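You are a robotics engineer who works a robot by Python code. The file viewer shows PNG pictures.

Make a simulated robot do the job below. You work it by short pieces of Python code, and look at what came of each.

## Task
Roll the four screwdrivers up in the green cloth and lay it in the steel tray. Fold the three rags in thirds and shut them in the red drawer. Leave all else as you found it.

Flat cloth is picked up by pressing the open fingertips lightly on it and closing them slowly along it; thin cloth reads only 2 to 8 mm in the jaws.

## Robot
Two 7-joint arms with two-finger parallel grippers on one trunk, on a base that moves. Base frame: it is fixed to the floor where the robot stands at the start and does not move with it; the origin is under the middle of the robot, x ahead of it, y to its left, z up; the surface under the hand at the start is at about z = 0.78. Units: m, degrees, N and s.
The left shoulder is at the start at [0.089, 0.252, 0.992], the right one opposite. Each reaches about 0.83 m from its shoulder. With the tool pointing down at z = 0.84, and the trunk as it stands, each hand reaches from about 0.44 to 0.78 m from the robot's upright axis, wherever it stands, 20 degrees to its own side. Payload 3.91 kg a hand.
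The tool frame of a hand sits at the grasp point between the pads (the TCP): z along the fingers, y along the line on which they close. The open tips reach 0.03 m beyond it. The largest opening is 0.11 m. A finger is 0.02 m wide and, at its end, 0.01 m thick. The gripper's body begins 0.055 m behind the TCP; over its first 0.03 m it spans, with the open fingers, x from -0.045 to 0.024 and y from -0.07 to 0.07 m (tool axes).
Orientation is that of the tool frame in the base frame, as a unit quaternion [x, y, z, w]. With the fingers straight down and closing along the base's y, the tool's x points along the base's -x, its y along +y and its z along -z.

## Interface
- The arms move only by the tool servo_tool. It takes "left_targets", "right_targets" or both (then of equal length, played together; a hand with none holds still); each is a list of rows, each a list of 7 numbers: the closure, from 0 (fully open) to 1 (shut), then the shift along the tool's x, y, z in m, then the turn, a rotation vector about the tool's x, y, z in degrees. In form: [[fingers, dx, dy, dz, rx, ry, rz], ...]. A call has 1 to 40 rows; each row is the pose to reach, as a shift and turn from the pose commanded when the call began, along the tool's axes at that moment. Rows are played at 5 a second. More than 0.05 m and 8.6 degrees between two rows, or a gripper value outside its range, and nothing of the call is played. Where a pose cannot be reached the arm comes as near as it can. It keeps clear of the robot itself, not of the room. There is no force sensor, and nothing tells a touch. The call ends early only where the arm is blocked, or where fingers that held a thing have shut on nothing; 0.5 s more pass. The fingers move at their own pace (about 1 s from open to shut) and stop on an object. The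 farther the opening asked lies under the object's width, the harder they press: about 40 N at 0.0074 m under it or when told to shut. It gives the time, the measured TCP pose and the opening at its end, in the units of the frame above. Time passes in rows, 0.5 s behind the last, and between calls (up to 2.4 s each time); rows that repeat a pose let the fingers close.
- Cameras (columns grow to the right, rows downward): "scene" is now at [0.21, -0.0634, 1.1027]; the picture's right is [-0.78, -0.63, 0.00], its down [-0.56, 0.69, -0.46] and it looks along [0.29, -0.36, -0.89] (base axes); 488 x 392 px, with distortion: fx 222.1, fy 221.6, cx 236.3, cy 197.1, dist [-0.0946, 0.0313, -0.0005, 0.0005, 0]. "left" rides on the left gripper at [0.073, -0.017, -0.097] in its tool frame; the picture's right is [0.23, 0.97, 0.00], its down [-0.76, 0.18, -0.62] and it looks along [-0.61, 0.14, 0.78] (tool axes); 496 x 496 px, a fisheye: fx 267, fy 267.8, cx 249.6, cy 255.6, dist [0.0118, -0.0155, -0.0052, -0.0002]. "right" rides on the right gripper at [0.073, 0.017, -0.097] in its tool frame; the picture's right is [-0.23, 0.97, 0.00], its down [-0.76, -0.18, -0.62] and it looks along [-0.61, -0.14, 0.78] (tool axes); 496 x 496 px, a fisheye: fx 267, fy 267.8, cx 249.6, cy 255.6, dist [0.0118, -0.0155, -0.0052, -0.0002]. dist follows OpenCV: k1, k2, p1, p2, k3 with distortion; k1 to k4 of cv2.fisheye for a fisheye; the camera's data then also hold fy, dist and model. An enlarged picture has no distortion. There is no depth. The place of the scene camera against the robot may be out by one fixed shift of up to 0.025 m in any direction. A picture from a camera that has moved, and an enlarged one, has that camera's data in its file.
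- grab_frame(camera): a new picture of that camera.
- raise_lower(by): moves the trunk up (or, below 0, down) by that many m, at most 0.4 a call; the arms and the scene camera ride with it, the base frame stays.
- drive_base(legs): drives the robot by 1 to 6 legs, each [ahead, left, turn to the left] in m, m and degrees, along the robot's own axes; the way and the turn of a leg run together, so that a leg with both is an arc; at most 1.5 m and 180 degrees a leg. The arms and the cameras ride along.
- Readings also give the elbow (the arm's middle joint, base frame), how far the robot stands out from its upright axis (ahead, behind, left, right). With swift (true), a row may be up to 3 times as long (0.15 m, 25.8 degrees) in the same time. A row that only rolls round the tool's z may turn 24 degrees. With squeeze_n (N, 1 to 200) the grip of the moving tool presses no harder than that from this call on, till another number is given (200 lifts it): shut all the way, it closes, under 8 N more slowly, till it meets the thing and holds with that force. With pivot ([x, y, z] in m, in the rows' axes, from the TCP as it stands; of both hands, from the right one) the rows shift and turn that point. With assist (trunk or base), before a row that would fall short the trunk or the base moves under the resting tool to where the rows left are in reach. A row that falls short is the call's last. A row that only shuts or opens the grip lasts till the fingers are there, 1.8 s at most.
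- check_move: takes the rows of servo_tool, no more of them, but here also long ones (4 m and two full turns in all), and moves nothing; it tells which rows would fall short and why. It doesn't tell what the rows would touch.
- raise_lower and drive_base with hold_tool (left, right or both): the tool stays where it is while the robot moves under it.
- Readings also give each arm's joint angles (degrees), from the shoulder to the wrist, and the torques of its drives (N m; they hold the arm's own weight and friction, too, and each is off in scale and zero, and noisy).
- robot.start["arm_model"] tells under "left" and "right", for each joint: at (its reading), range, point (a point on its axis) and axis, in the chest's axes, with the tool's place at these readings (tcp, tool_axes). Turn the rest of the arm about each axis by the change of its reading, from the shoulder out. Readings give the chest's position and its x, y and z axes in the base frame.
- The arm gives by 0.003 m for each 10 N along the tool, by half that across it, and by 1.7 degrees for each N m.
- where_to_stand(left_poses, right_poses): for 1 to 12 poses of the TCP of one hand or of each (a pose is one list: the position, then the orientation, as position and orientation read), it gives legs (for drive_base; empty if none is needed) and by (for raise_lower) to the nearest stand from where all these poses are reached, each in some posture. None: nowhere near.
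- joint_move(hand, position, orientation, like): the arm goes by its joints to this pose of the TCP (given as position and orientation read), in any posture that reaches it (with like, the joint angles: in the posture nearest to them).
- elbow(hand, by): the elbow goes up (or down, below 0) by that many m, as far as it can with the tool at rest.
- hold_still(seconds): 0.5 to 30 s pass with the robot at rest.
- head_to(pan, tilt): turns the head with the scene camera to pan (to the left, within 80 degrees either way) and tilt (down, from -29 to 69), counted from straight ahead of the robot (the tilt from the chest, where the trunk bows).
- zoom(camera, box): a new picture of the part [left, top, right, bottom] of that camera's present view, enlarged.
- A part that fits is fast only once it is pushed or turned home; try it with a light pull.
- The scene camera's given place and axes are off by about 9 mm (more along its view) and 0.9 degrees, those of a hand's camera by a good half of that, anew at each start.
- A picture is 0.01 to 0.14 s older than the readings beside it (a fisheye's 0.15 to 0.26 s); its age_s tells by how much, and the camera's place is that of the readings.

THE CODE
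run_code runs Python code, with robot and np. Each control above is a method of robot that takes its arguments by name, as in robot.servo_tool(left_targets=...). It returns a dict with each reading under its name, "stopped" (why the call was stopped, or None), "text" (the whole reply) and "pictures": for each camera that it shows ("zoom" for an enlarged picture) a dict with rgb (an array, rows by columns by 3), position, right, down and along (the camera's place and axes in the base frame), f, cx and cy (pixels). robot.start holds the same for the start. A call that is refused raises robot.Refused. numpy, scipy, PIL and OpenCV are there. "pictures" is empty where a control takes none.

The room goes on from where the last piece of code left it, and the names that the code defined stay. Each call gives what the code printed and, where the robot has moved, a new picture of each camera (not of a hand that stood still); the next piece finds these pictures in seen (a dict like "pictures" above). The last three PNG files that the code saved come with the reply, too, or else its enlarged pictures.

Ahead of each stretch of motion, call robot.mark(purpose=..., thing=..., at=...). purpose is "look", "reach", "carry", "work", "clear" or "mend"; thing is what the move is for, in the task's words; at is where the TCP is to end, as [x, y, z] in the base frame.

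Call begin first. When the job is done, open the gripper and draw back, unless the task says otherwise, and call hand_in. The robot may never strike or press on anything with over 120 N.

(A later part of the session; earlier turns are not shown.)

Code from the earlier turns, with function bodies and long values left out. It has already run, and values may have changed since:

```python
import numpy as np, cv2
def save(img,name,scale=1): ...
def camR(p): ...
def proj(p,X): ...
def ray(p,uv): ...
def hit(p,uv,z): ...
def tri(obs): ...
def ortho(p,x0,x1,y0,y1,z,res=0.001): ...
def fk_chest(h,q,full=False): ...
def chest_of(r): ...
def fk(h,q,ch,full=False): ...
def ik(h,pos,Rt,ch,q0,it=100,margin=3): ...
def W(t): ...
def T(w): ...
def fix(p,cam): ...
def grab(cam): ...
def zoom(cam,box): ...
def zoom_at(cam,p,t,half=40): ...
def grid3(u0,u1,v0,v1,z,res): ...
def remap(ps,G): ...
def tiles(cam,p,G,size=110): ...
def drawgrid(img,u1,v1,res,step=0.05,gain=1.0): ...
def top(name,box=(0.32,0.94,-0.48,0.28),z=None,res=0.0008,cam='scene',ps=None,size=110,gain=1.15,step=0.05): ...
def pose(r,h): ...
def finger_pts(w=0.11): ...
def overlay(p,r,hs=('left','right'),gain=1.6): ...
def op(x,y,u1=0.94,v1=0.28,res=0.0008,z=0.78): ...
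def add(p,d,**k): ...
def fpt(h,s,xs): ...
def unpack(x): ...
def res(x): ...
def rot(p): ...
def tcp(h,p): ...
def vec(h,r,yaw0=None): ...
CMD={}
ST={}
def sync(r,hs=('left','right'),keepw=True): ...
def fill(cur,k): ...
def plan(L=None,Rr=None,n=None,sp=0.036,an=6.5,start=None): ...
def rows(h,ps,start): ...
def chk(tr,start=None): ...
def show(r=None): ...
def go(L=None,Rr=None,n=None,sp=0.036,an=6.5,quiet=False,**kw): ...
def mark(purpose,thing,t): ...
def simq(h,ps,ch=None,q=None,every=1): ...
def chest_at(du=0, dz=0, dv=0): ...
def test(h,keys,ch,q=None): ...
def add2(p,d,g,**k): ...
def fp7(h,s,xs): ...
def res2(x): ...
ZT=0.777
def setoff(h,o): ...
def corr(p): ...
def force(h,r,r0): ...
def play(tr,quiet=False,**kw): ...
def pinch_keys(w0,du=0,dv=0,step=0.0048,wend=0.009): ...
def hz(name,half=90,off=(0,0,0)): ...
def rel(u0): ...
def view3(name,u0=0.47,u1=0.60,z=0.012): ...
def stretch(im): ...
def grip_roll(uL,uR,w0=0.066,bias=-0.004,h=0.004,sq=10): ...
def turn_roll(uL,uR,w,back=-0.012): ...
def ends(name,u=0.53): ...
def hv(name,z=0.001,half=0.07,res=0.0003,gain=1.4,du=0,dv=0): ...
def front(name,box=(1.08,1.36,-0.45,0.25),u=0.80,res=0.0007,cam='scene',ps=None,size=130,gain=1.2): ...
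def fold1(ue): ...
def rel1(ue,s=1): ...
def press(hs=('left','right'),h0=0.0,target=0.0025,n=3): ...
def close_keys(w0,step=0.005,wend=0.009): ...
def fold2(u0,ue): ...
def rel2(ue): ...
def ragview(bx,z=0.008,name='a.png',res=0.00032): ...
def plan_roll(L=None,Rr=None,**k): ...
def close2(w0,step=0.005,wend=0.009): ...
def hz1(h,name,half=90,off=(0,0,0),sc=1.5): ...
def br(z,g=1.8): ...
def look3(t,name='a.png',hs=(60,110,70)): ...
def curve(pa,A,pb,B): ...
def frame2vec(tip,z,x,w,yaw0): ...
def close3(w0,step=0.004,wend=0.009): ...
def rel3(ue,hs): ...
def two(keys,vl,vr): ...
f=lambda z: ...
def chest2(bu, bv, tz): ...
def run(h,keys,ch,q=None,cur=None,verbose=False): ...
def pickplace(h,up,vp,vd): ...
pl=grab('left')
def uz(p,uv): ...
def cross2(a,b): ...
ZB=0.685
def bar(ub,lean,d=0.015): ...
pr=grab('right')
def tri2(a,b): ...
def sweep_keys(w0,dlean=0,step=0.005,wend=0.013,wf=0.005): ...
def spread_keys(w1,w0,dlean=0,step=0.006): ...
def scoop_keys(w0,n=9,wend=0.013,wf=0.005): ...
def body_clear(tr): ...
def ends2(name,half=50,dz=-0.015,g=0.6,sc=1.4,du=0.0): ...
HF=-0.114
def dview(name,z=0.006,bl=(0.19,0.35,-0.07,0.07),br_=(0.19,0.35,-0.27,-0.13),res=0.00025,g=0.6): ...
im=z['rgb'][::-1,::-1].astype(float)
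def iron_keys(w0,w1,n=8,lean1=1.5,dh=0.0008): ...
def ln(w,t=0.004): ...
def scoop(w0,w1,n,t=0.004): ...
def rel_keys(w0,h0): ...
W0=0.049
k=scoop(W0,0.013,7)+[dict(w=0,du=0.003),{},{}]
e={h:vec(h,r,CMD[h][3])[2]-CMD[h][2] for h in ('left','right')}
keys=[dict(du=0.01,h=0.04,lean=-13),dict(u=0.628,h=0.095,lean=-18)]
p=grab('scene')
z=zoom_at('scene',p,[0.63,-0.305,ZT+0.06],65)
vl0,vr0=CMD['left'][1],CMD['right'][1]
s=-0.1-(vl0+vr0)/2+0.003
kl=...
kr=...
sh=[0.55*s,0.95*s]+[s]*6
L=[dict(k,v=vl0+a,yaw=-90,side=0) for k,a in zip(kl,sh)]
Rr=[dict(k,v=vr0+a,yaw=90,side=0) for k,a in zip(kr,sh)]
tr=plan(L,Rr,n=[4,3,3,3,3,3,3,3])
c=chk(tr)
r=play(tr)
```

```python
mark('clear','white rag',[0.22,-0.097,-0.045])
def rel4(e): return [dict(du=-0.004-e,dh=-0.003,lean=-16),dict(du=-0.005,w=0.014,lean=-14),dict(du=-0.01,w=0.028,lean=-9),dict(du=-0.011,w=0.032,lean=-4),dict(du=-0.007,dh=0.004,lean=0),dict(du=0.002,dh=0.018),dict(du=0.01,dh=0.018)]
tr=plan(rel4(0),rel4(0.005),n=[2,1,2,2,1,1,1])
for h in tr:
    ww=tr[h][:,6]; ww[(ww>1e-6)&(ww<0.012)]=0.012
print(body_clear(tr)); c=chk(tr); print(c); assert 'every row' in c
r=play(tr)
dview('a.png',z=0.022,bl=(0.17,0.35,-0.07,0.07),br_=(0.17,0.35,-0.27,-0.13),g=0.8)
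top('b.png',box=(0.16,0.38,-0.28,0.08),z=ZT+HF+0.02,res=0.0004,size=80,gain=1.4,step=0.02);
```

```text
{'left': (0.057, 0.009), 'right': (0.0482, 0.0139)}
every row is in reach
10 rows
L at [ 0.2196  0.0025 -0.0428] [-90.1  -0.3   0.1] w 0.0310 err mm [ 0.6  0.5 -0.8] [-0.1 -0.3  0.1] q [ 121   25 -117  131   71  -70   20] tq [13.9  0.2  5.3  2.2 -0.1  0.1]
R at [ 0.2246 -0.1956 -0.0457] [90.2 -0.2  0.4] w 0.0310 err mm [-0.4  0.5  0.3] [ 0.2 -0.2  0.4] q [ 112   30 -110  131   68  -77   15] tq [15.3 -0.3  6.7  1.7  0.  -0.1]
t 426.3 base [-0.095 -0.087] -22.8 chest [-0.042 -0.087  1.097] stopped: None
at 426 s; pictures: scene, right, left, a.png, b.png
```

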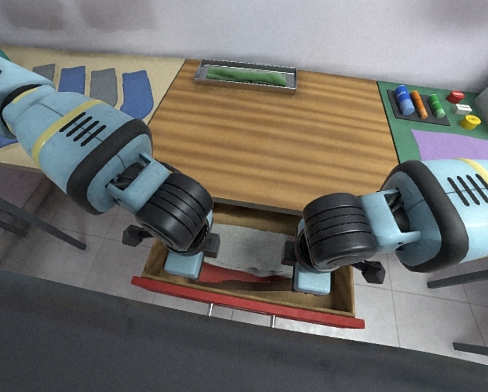

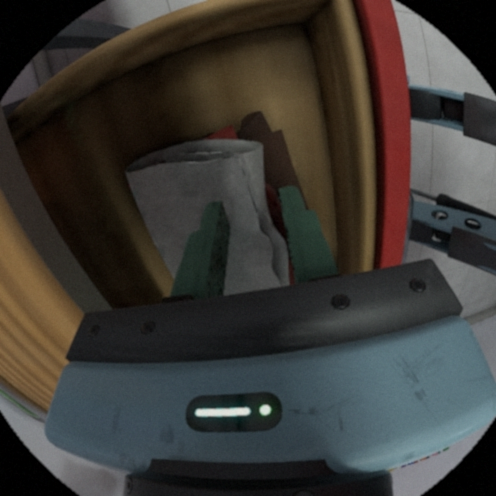

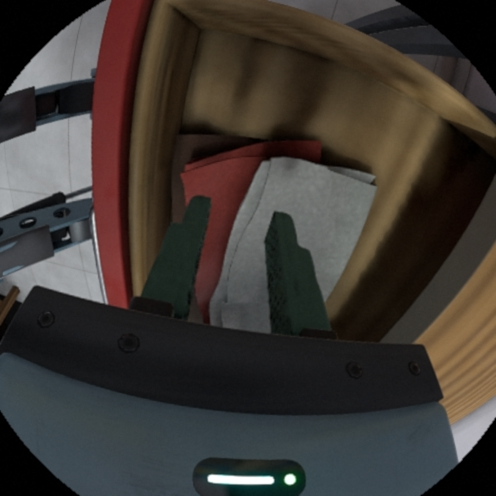

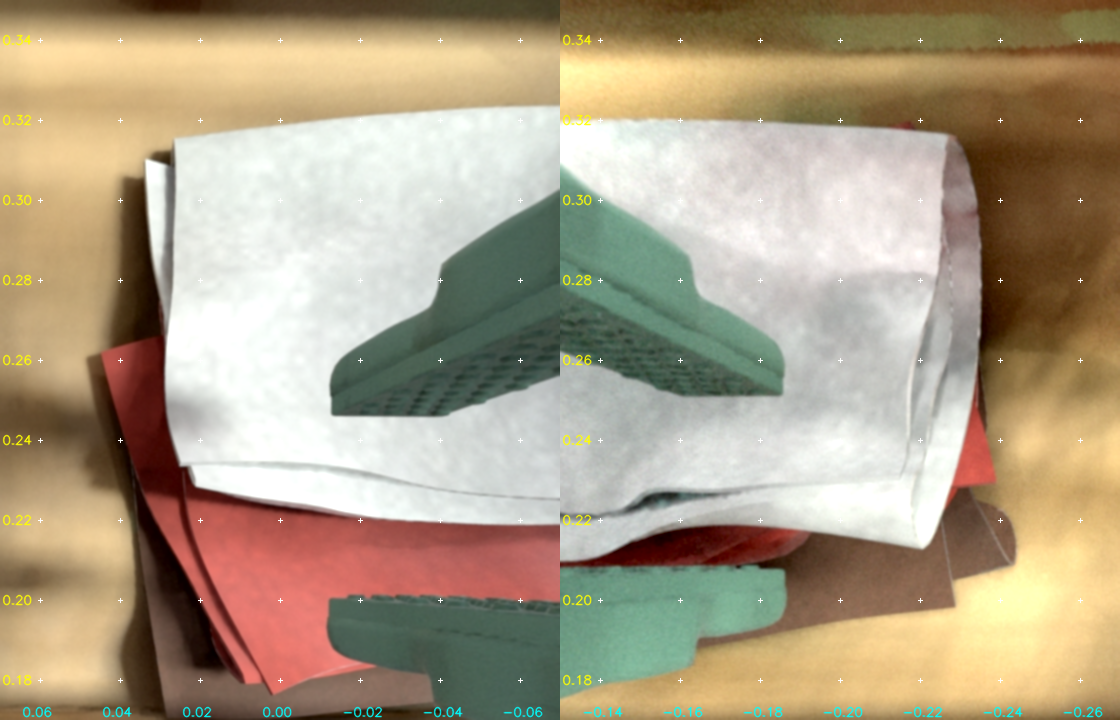

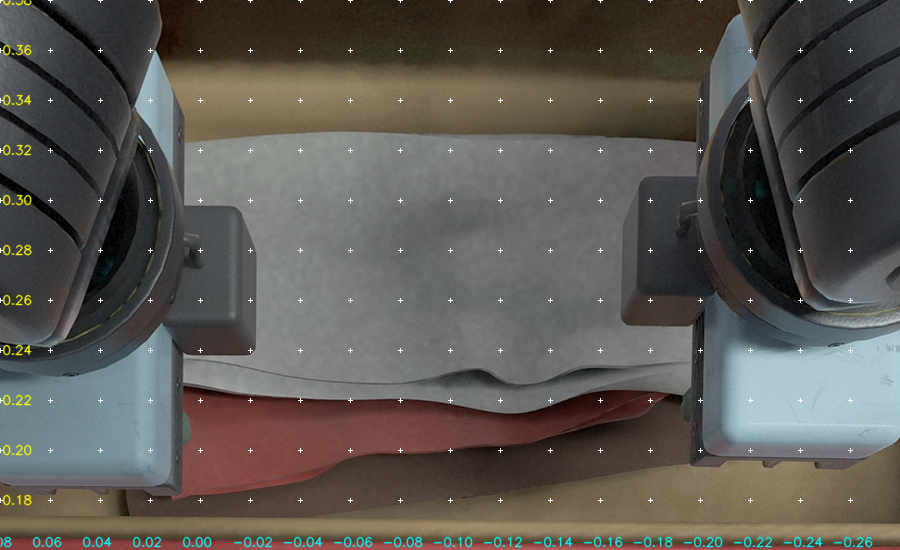

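```python
L=[dict(u=0.205,v=-0.012,h=-0.017,lean=-4,w=0.028),dict(u=0.14,v=-0.07,h=-0.012,lean=-10,w=0.024),dict(u=0.103,v=-0.097,h=-0.03,lean=-14),dict(u=0.099,v=-0.099,h=-0.062,lean=-15)]
Rr=[dict(u=0.232,v=-0.225,h=0.0,lean=-3),dict(u=0.265,v=-0.31,h=0.05,lean=-8,w=0.06),dict(u=0.295,v=-0.375,h=0.07,lean=-12,w=0.09),dict(u=0.305,v=-0.39,h=0.075,lean=-14,w=0.11)]
tr=plan(L,Rr,n=[2,3,3,2]); c=chk(tr); print(c,body_clear(tr)); assert 'every row' in c
mark('reach','red drawer',[0.11,-0.099,-0.105])
r=play(tr)
pl=grab('left'); im=(255*(pl['rgb']/255.)**(1/1.5)).astype(np.uint8).copy()
for vv in (-0.05,-0.075,-0.1,-0.125,-0.15):
    q=np.ravel(proj(pl,W(np.array([0.1058,vv,ZB])))); cv2.circle(im,(int(round(q[0])),int(round(q[1]))),1,(0,255,0),-1)
save(im,'left.png',2)
p=grab('scene'); z=zoom_at('scene',p,[0.26,-0.1,ZT+HF+0.02],85); save((255*(z['rgb']/255.)**(1/1.5)).astype(np.uint8),'b.png',2)
pr=grab('right'); save((255*(pr['rgb']/255.)**(1/1.5)).astype(np.uint8),'right.png',2)
```

```text
left hand would fall short: row 8, 9 (row 8: the arm would meet the robot's body; short by 0.012 m and 1.0 degrees; another posture of the arm reaches the last pose; with assist the robot looks for a place from which the rows are in reach) {'left': (0.0842, 0.0187), 'right': (0.0675, 0.0396)}
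Traceback (most recent call last):
  File "code148", line 3, in <module>
    tr=plan(L,Rr,n=[2,3,3,2]); c=chk(tr); print(c,body_clear(tr)); assert 'every row' in c
                                                                          ^^^^^^^^^^^^^^^^
AssertionError
at 426 s; pictures: scene
```

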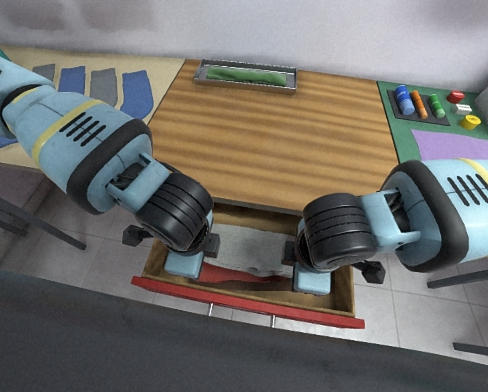

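```python
L=[dict(u=0.205,v=-0.012,h=-0.019,lean=-1,w=0.028),dict(u=0.145,v=-0.07,h=-0.018,lean=-2,w=0.024),dict(u=0.108,v=-0.097,h=-0.035,lean=-4),dict(u=0.103,v=-0.099,h=-0.066,lean=-9)]
tr=plan(L,Rr,n=[2,3,3,2]); c=chk(tr); print(c,body_clear(tr)); assert 'every row' in c
mark('reach','red drawer',[0.11,-0.099,-0.105])
r=play(tr)
pl=grab('left'); im=(255*(pl['rgb']/255.)**(1/1.5)).astype(np.uint8).copy()
for vv in (-0.05,-0.075,-0.1,-0.125,-0.15):
    q=np.ravel(proj(pl,W(np.array([0.1058,vv,ZB])))); cv2.circle(im,(int(round(q[0])),int(round(q[1]))),1,(0,255,0),-1)
save(im,'left.png',2)
p=grab('scene'); z=zoom_at('scene',p,[0.26,-0.1,ZT+HF+0.02],85); save((255*(z['rgb']/255.)**(1/1.5)).astype(np.uint8),'b.png',2)
pr=grab('right'); save((255*(pr['rgb']/255.)**(1/1.5)).astype(np.uint8),'right.png',2)
```

```text
every row is in reach {'left': (0.0811, 0.012), 'right': (0.0675, 0.0396)}
10 rows
L at [ 0.1031 -0.0978 -0.067 ] [-89.9  -8.9  -0.2] w 0.0251 err mm [ 0.1  1.2 -1. ] [ 0.1  0.1 -0.2] q [ 112   -8 -119  131   59  -83   56] tq [11.5 -0.6  5.4  3.7 -0.  -0. ]
R at [ 0.3048 -0.3896  0.0753] [ 90.  -13.8   0. ] w 0.1096 err mm [-0.2  0.4  0.3] [-0.   0.2  0. ] q [ 130   73 -105  140   75  -79  -22] tq [10.9 -1.3  7.  -0.2 -0.2 -0. ]
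t 428.7 base [-0.095 -0.087] -22.8 chest [-0.042 -0.087  1.097] stopped: None
at 429 s; pictures: scene, right, left, left.png, b.png, right.png
```

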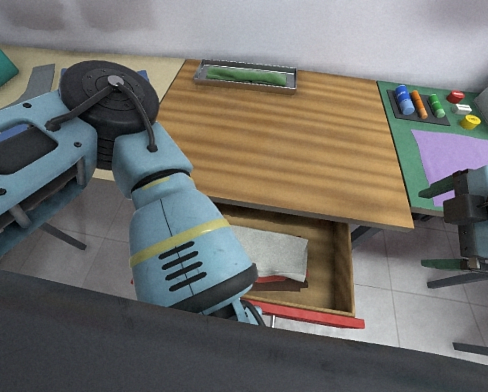

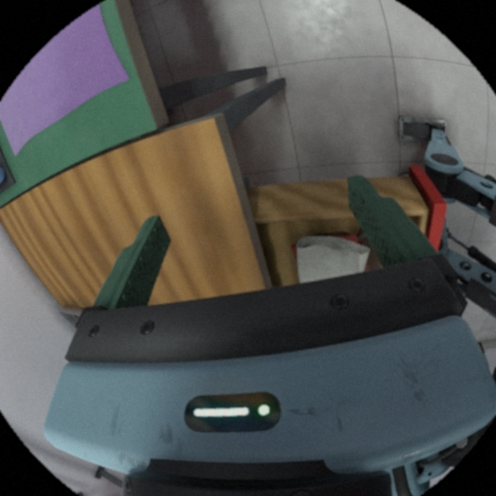

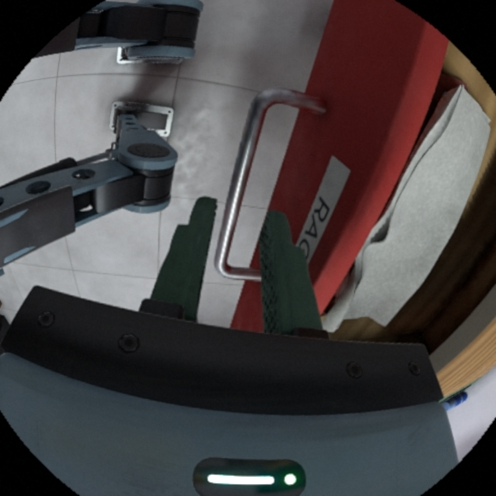

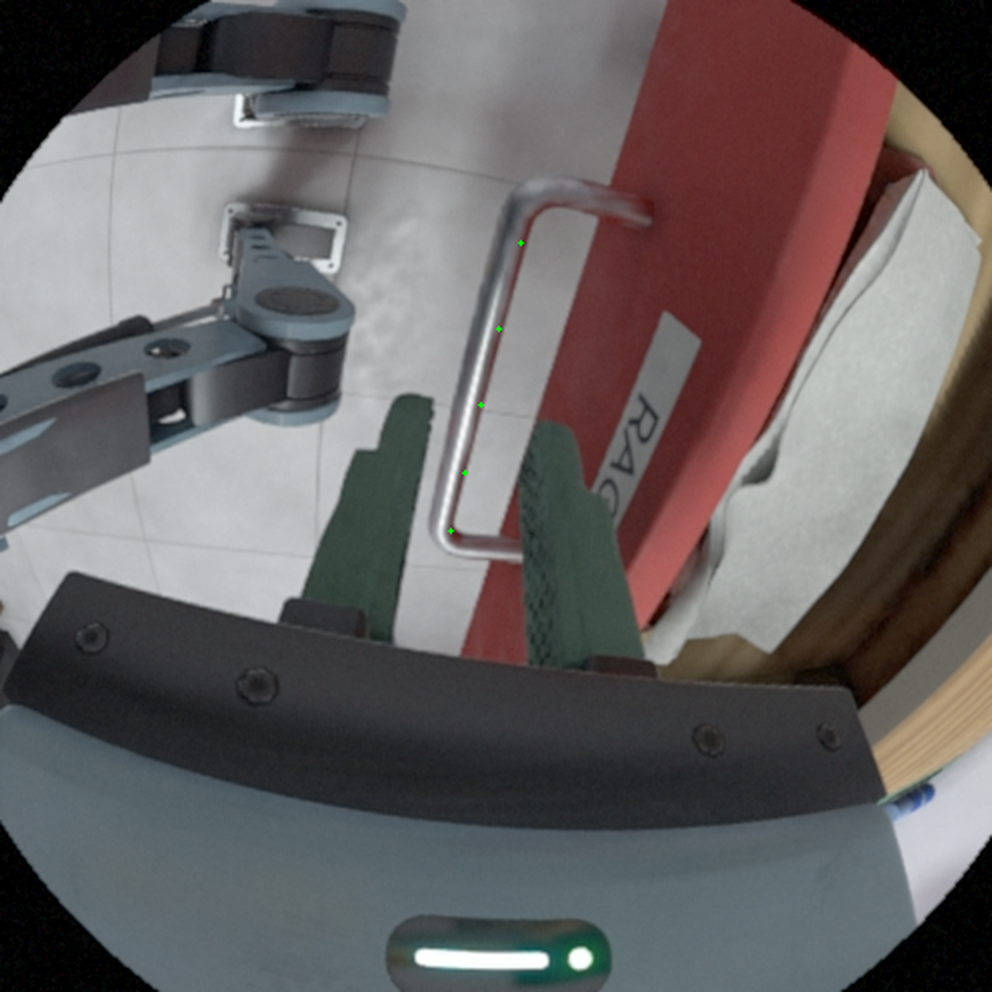

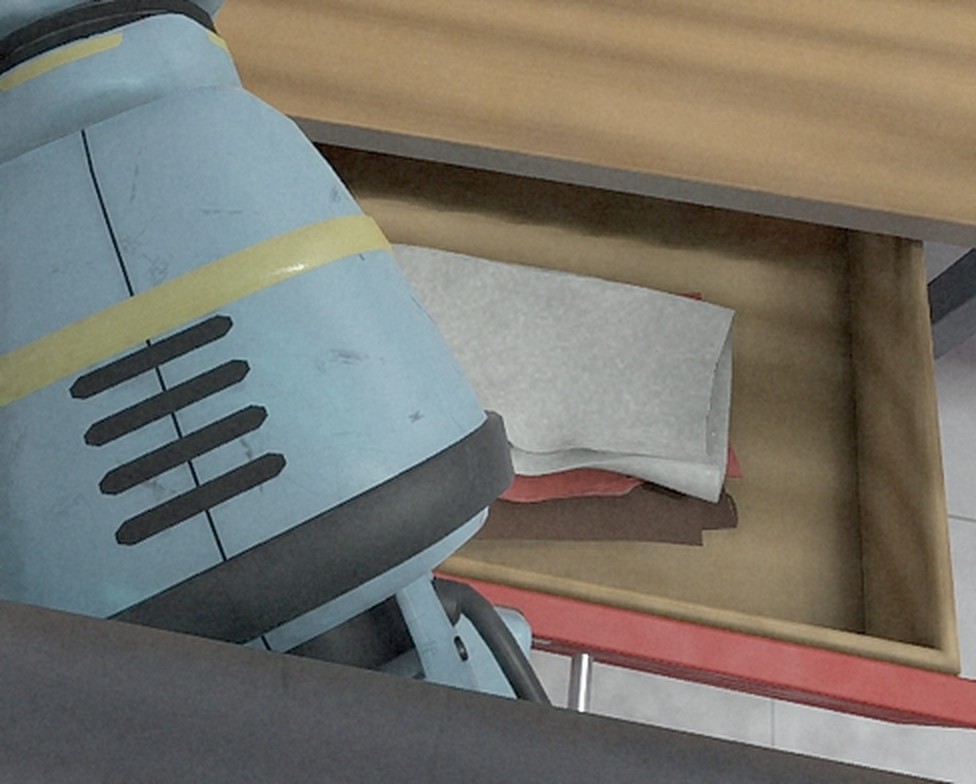

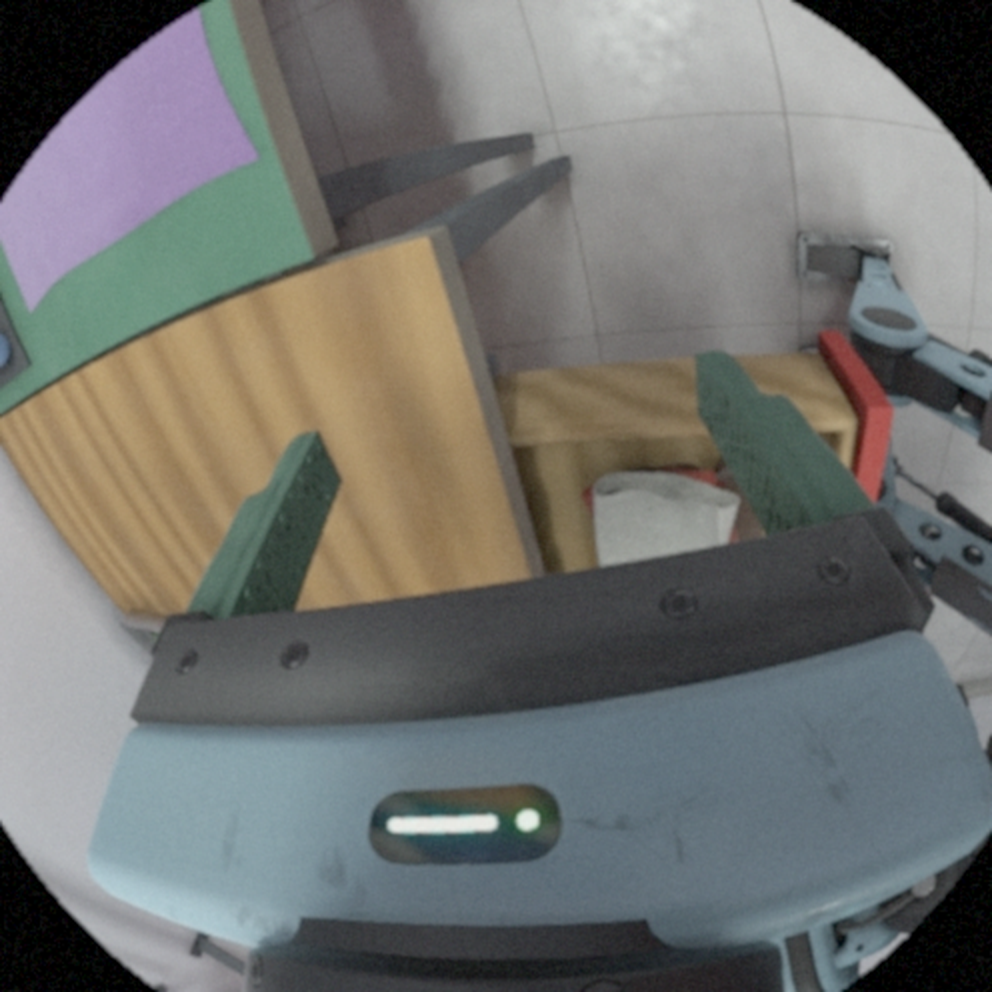

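```python
a=tri2(uz(z,(733/2,311/2)),uz(pr,(594/2,487/2))); b=tri2(uz(z,(717/2,501/2)),uz(pr,(739/2,497/2))); print(a,b)
o,d=uz(pl,(922/2,170/2)); print('white left near corner',np.round(o+d*(0.228-o[0])/d[0],4))
o,d=uz(pl,(469/2,405/2)); ub=(o+d*(ZB-o[2])/d[2])[0]; print('bar u',ub)
assert max(a[0][2],b[0][2])<0.722
L=[dict(bar(ub,-12,0.0),v=-0.098,w=0.022),dict(bar(ub,-14),w=0.02)]
push=[bar(ub+0.02,-17),bar(0.17,-26),bar(0.245,-35),bar(0.30,-41)]
tr=plan(L+push,None,n=[2,2,2,3,4,4]); c=chk(tr); print(c,body_clear(tr)); assert 'every row' in c
r0=go(L,None,n=[2,2],quiet=True)
r1=go([dict(w=0)],None,n=[1],squeeze_n=40); print('F',force('left',r1,r0).round(1)); assert r1['left_width']>0.006
mark('work','red drawer',[0.33,-0.098,-0.103])
r=go(push,None,n=[2,3,4,4]); print('F',force('left',r,r1).round(1))
top('b.png',box=(0.25,0.42,-0.40,0.20),z=0.736,res=0.0006,gain=1.5);
```

```text
(array([ 0.3214, -0.2312,  0.6778]), array([ 0.3183, -0.2318,  0.6767])) (array([ 0.2188, -0.2229,  0.6819]), array([ 0.2152, -0.224 ,  0.6814]))
white left near corner [0.228  0.0264 0.6939]
bar u 0.10270747859491358
every row is in reach {'left': (0.0339, 0.0)}
1 rows
L at [ 0.1093 -0.097  -0.1066] [-89.9 -14.3   0.1] w 0.0096 err mm [ 3.  1. -0.] [ 0.1 -0.3  0.1] q [ 106   -9 -126  127   49  -86   57] tq [ 8.3 -2.3  5.   4.7  0.2  0.6]
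R at [ 0.3049 -0.3892  0.0754] [ 90.  -13.9   0.1] w 0.1096 err mm [-0.1  0.8  0.4] [-0.   0.1  0.1] q [ 131   73 -105  140   75  -79  -22] tq [10.4 -1.3  7.  -0.2 -0.1  0. ]
t 430.8 base [-0.095 -0.087] -22.8 chest [-0.041 -0.087  1.097] stopped: None
F [4.1 0.5 3.8]
13 rows
L at [ 0.304  -0.0994 -0.104 ] [-89.8 -40.1   0.1] w 0.0096 err mm [-5.8 -1.4 -0.7] [0.2 0.9 0.1] q [ 113   -5 -131  113   33  -86   49] tq [18.4  3.   3.7 -1.2 -1.  -2.1]
R at [ 0.3037 -0.3895  0.0751] [ 89.9 -13.8   0.2] w 0.1096 err mm [-1.3  0.5  0.1] [-0.1  0.2  0.2] q [ 131   73 -105  140   75  -79  -22] tq [11.2 -1.1  7.4 -0.1 -0.1 -0.1]
t 433.9 base [-0.095 -0.087] -22.8 chest [-0.042 -0.088  1.097] stopped: None
F [-16.4  -4.6  -5. ]
at 434 s; pictures: scene, left, b.png
```

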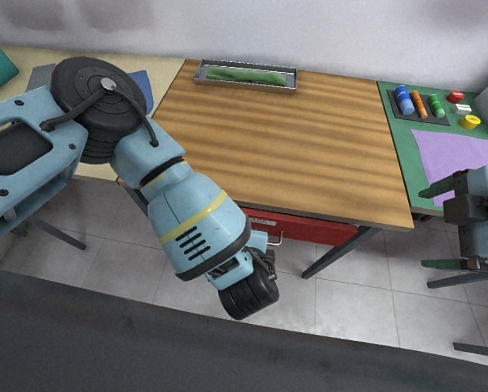

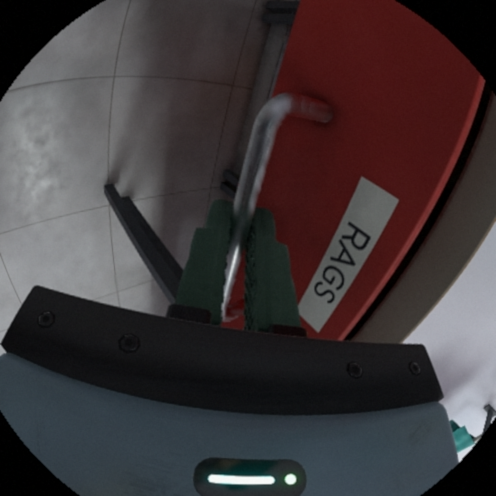

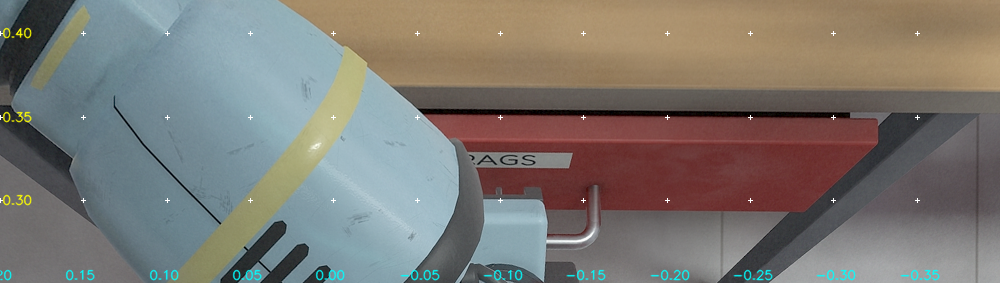

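```python
mark('work','red drawer',[0.33,-0.098,-0.103])
r=go([bar(0.33,-42)],None,n=[4]); F=force('left',r,r1); x=vec('left',r,-90); print('F',F.round(1),'bar at',x[0]-0.015*np.sin(np.radians(-x[4])))
top('b.png',box=(0.25,0.42,-0.40,0.20),z=0.736,res=0.0006,gain=1.5);
```

```text
4 rows
L at [ 0.331  -0.0996 -0.1037] [-89.8 -41.1   0.2] w 0.0096 err mm [-9.  -1.6 -0.6] [0.2 0.9 0.2] q [ 112   -2 -129  110   31  -84   44] tq [21.2  5.3  4.7 -4.  -2.  -2.6]
R at [ 0.3033 -0.3895  0.0754] [ 89.9 -14.    0.2] w 0.1096 err mm [-1.7  0.5  0.4] [-0.1  0.   0.2] q [ 131   73 -105  140   75  -79  -22] tq [11.  -1.3  7.2  0.  -0.1 -0.1]
t 435.1 base [-0.095 -0.087] -22.8 chest [-0.043 -0.088  1.097] stopped: None
F [-23.5  -4.5  -5.2] bar at 0.3211290902405427
at 435 s; pictures: scene, left, b.png
```

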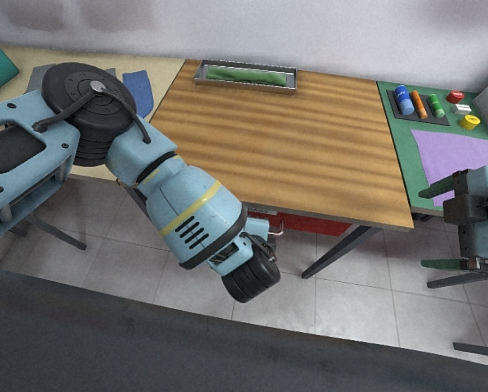

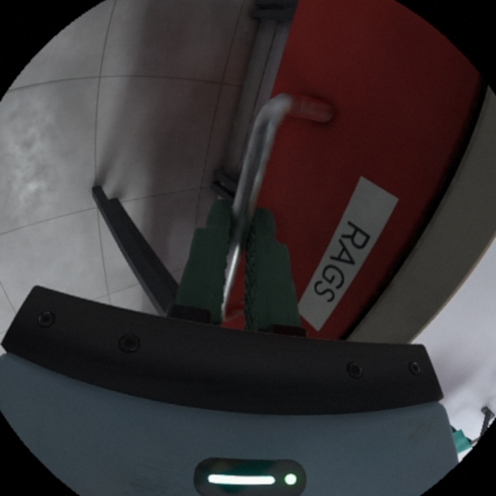

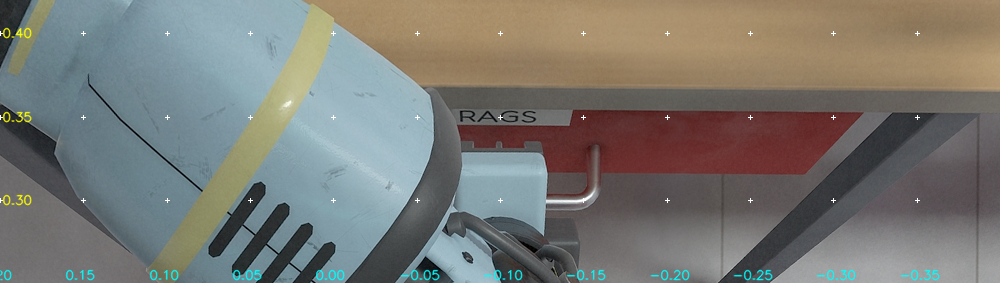

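```python
r=go([dict(du=0.006)],None,n=[2]); F=force('left',r,r1); x=vec('left',r,-90); ub2=x[0]-0.015*np.sin(np.radians(-x[4])); print('F',F.round(1),'bar at',ub2)
assert ub2<0.3245
mark('clear','red drawer',[0.285,-0.104,-0.05])
L=[dict(bar(0.3215,-42)),dict(w=0.028),dict(bar(0.3205,-42,-0.012),w=0.032),dict(u=0.285,v=-0.104,h=-0.05,lean=-42,w=0.04)]
tr=plan(L,None,n=[2,2,2,2]); ww=tr['left'][:,6]; ww[(ww>1e-6)&(ww<0.012)]=0.014
r=play(tr)
p2=grab('left'); save((255*(p2['rgb']/255.)**(1/1.5)).astype(np.uint8),'left.png',2)
top('b.png',box=(0.25,0.42,-0.40,0.20),z=0.736,res=0.0006,gain=1.5);
```

```text
2 rows
L at [ 0.331  -0.0996 -0.1037] [-89.9 -40.8   0.3] w 0.0096 err mm [-15.1  -1.6  -0.6] [0.1 1.2 0.3] q [ 112   -2 -128  110   31  -84   43] tq [25.9  8.1  5.1 -7.8 -3.2 -3.2]
R at [ 0.3029 -0.3894  0.0763] [ 90.  -14.    0.1] w 0.1096 err mm [-2.1  0.6  1.3] [-0.   0.   0.1] q [ 131   73 -105  140   75  -79  -22] tq [10.6 -1.3  6.9 -0.2 -0.1  0.1]
t 435.8 base [-0.095 -0.087] -22.8 chest [-0.044 -0.087  1.097] stopped: None
F [-34.3  -2.7  -3.8] bar at 0.321155633110185
8 rows
L at [ 0.2852 -0.103  -0.0503] [-90.4 -42.2  -0. ] w 0.0399 err mm [ 0.2  1.  -0.3] [-0.4 -0.2 -0. ] q [ 114   -4 -124  121   36  -96   47] tq [12.9 -0.5  5.   2.3 -0.5 -0.5]
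R at [ 0.3045 -0.3894  0.0756] [ 90.  -13.9   0.1] w 0.1096 err mm [-0.5  0.6  0.6] [-0.   0.1  0.1] q [ 131   73 -105  140   75  -79  -22] tq [10.  -1.6  6.8 -0.3 -0.2  0.1]
t 438.0 base [-0.095 -0.087] -22.8 chest [-0.042 -0.088  1.097] stopped: None
at 438 s; pictures: scene, left, left.png, b.png
```

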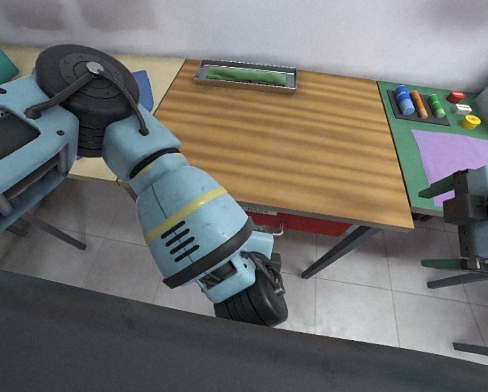

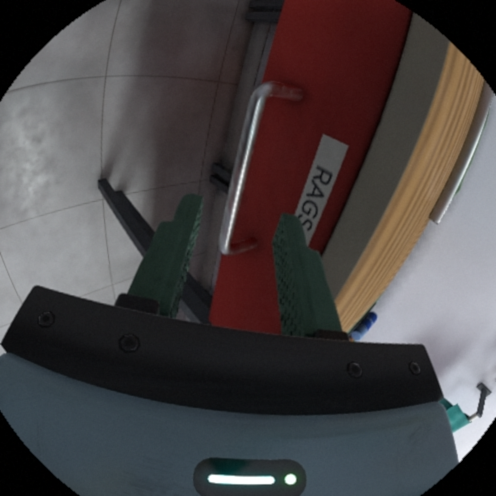

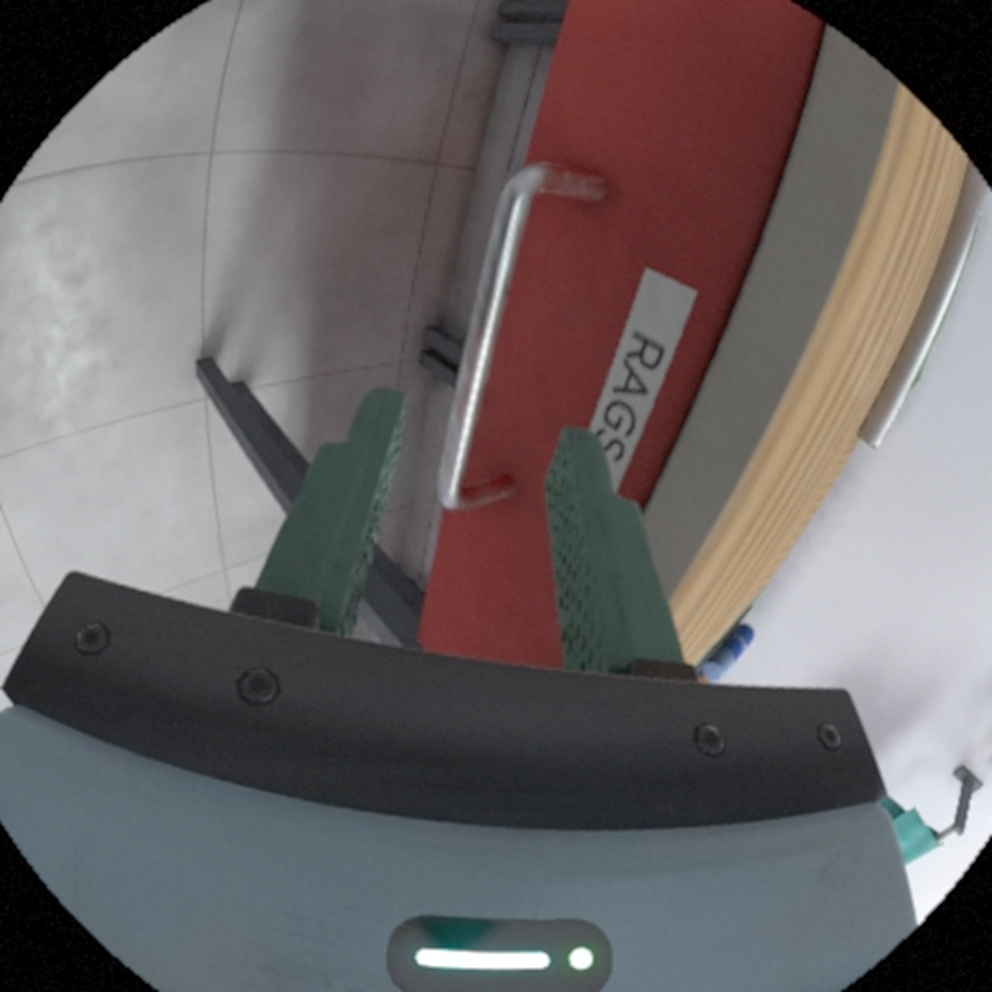

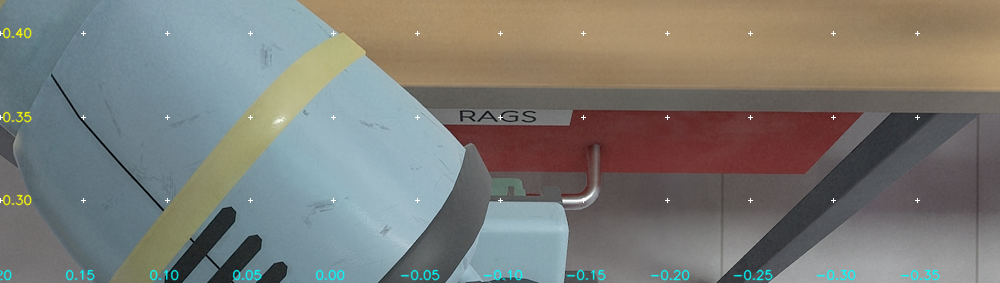

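```python
L=[dict(u=0.265,v=-0.08,h=0.0,lean=-32,w=0.06),dict(u=0.28,v=0.02,h=0.06,lean=-20,w=0.09),dict(u=0.305,v=0.12,h=0.085,lean=-14,w=0.11)]
tr=plan(L,None,n=[3,4,4]); c=chk(tr); print(c,body_clear(tr)); assert 'every row' in c
mark('clear','red drawer',[0.305,0.12,0.085])
r=play(tr)
p=grab('scene'); save(p['rgb'],'s.png',2)
z=zoom_at('scene',p,[0.80,-0.005,ZT+0.015],62); save(z['rgb'],'a.png',2)
save(robot.start['pictures']['scene']['rgb'],'b.png',2)
```

```text
every row is in reach {'left': (0.0422, 0.0272)}
11 rows
L at [0.3053 0.1207 0.0838] [-90.2 -14.4   0.1] w 0.1099 err mm [ 0.3  0.7 -1.2] [-0.2 -0.4  0.1] q [ 135   54 -108  139   76  -78   -4] tq [12.9 -1.1  5.8  0.8 -0.5 -0.1]
R at [ 0.3046 -0.3897  0.0755] [ 90.  -13.9   0.1] w 0.1096 err mm [-0.4  0.3  0.5] [-0.   0.1  0.1] q [ 132   73 -107  140   74  -78  -22] tq [10.7 -1.8  6.9 -0.2 -0.1 -0. ]
t 440.8 base [-0.095 -0.087] -22.8 chest [-0.042 -0.088  1.099] stopped: None
at 441 s; pictures: scene, left, s.png, a.png, b.png
```

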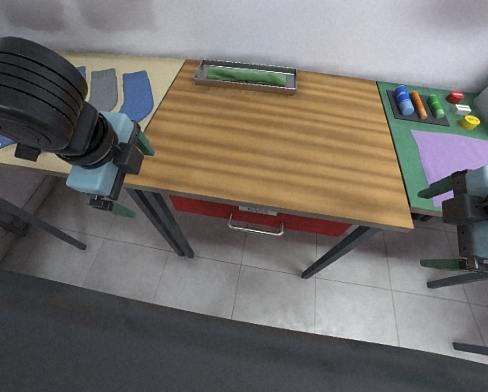

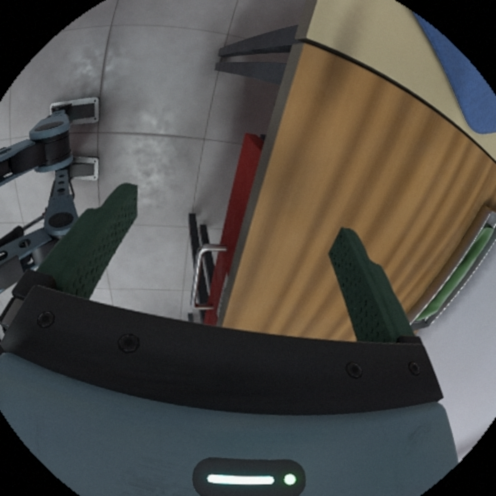

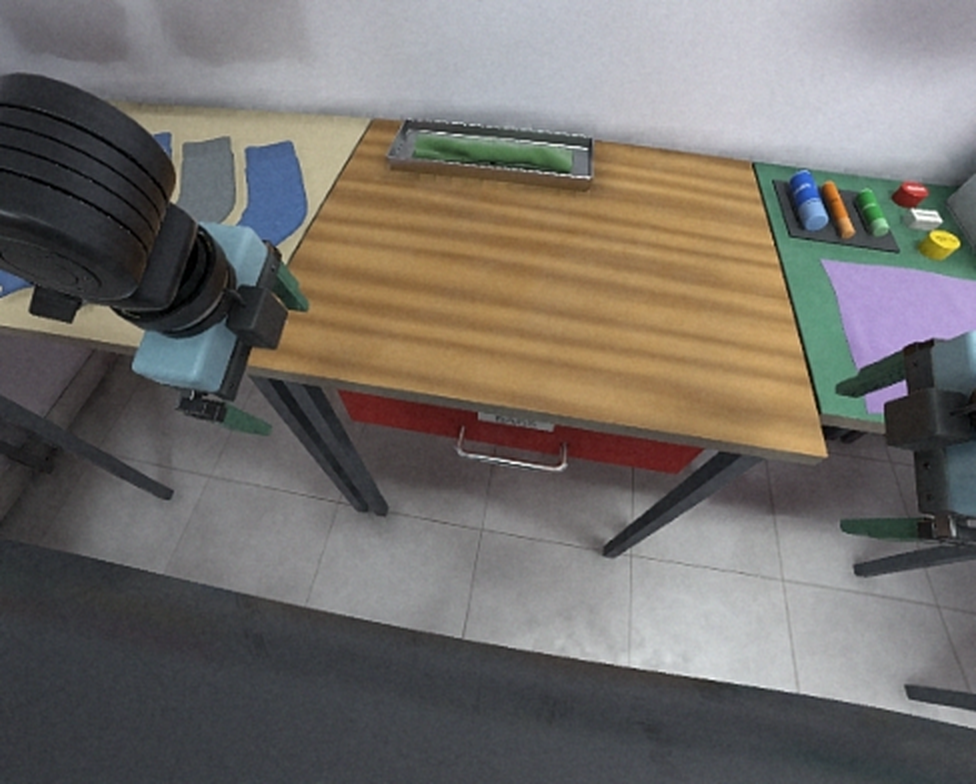

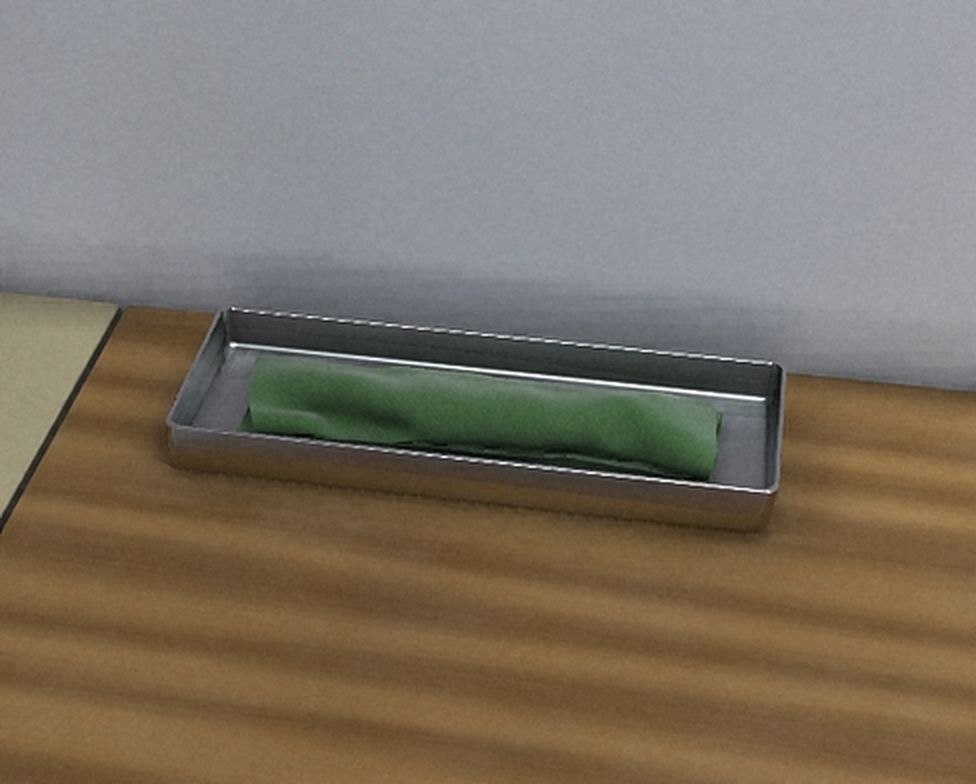

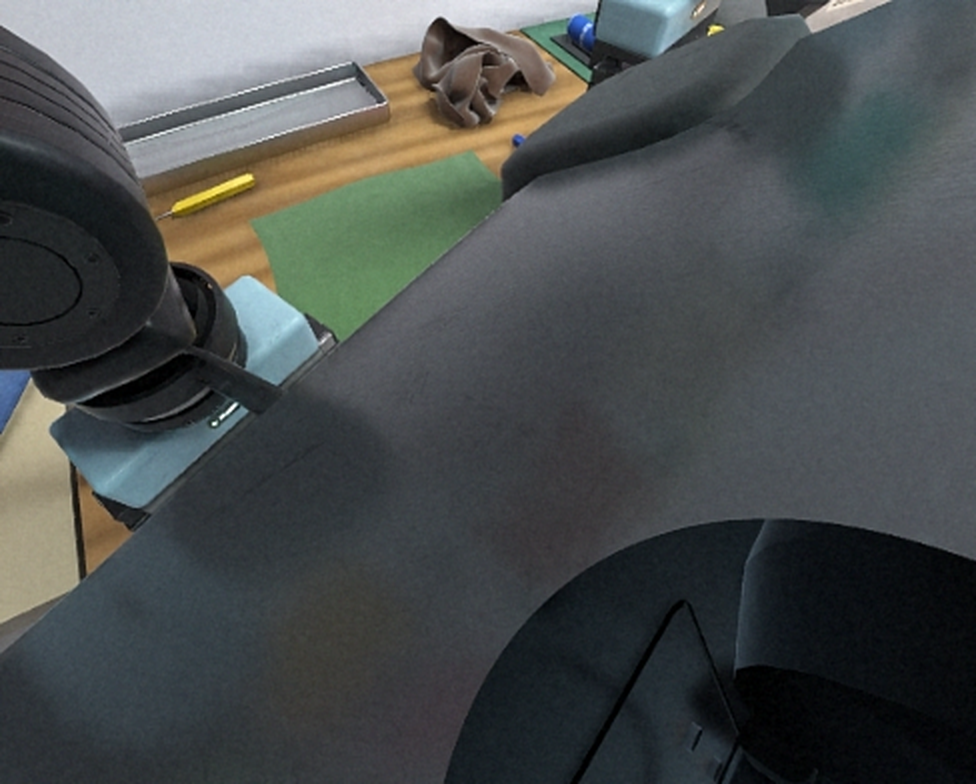

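Request:
hand_in()

```text
Handed in.
```

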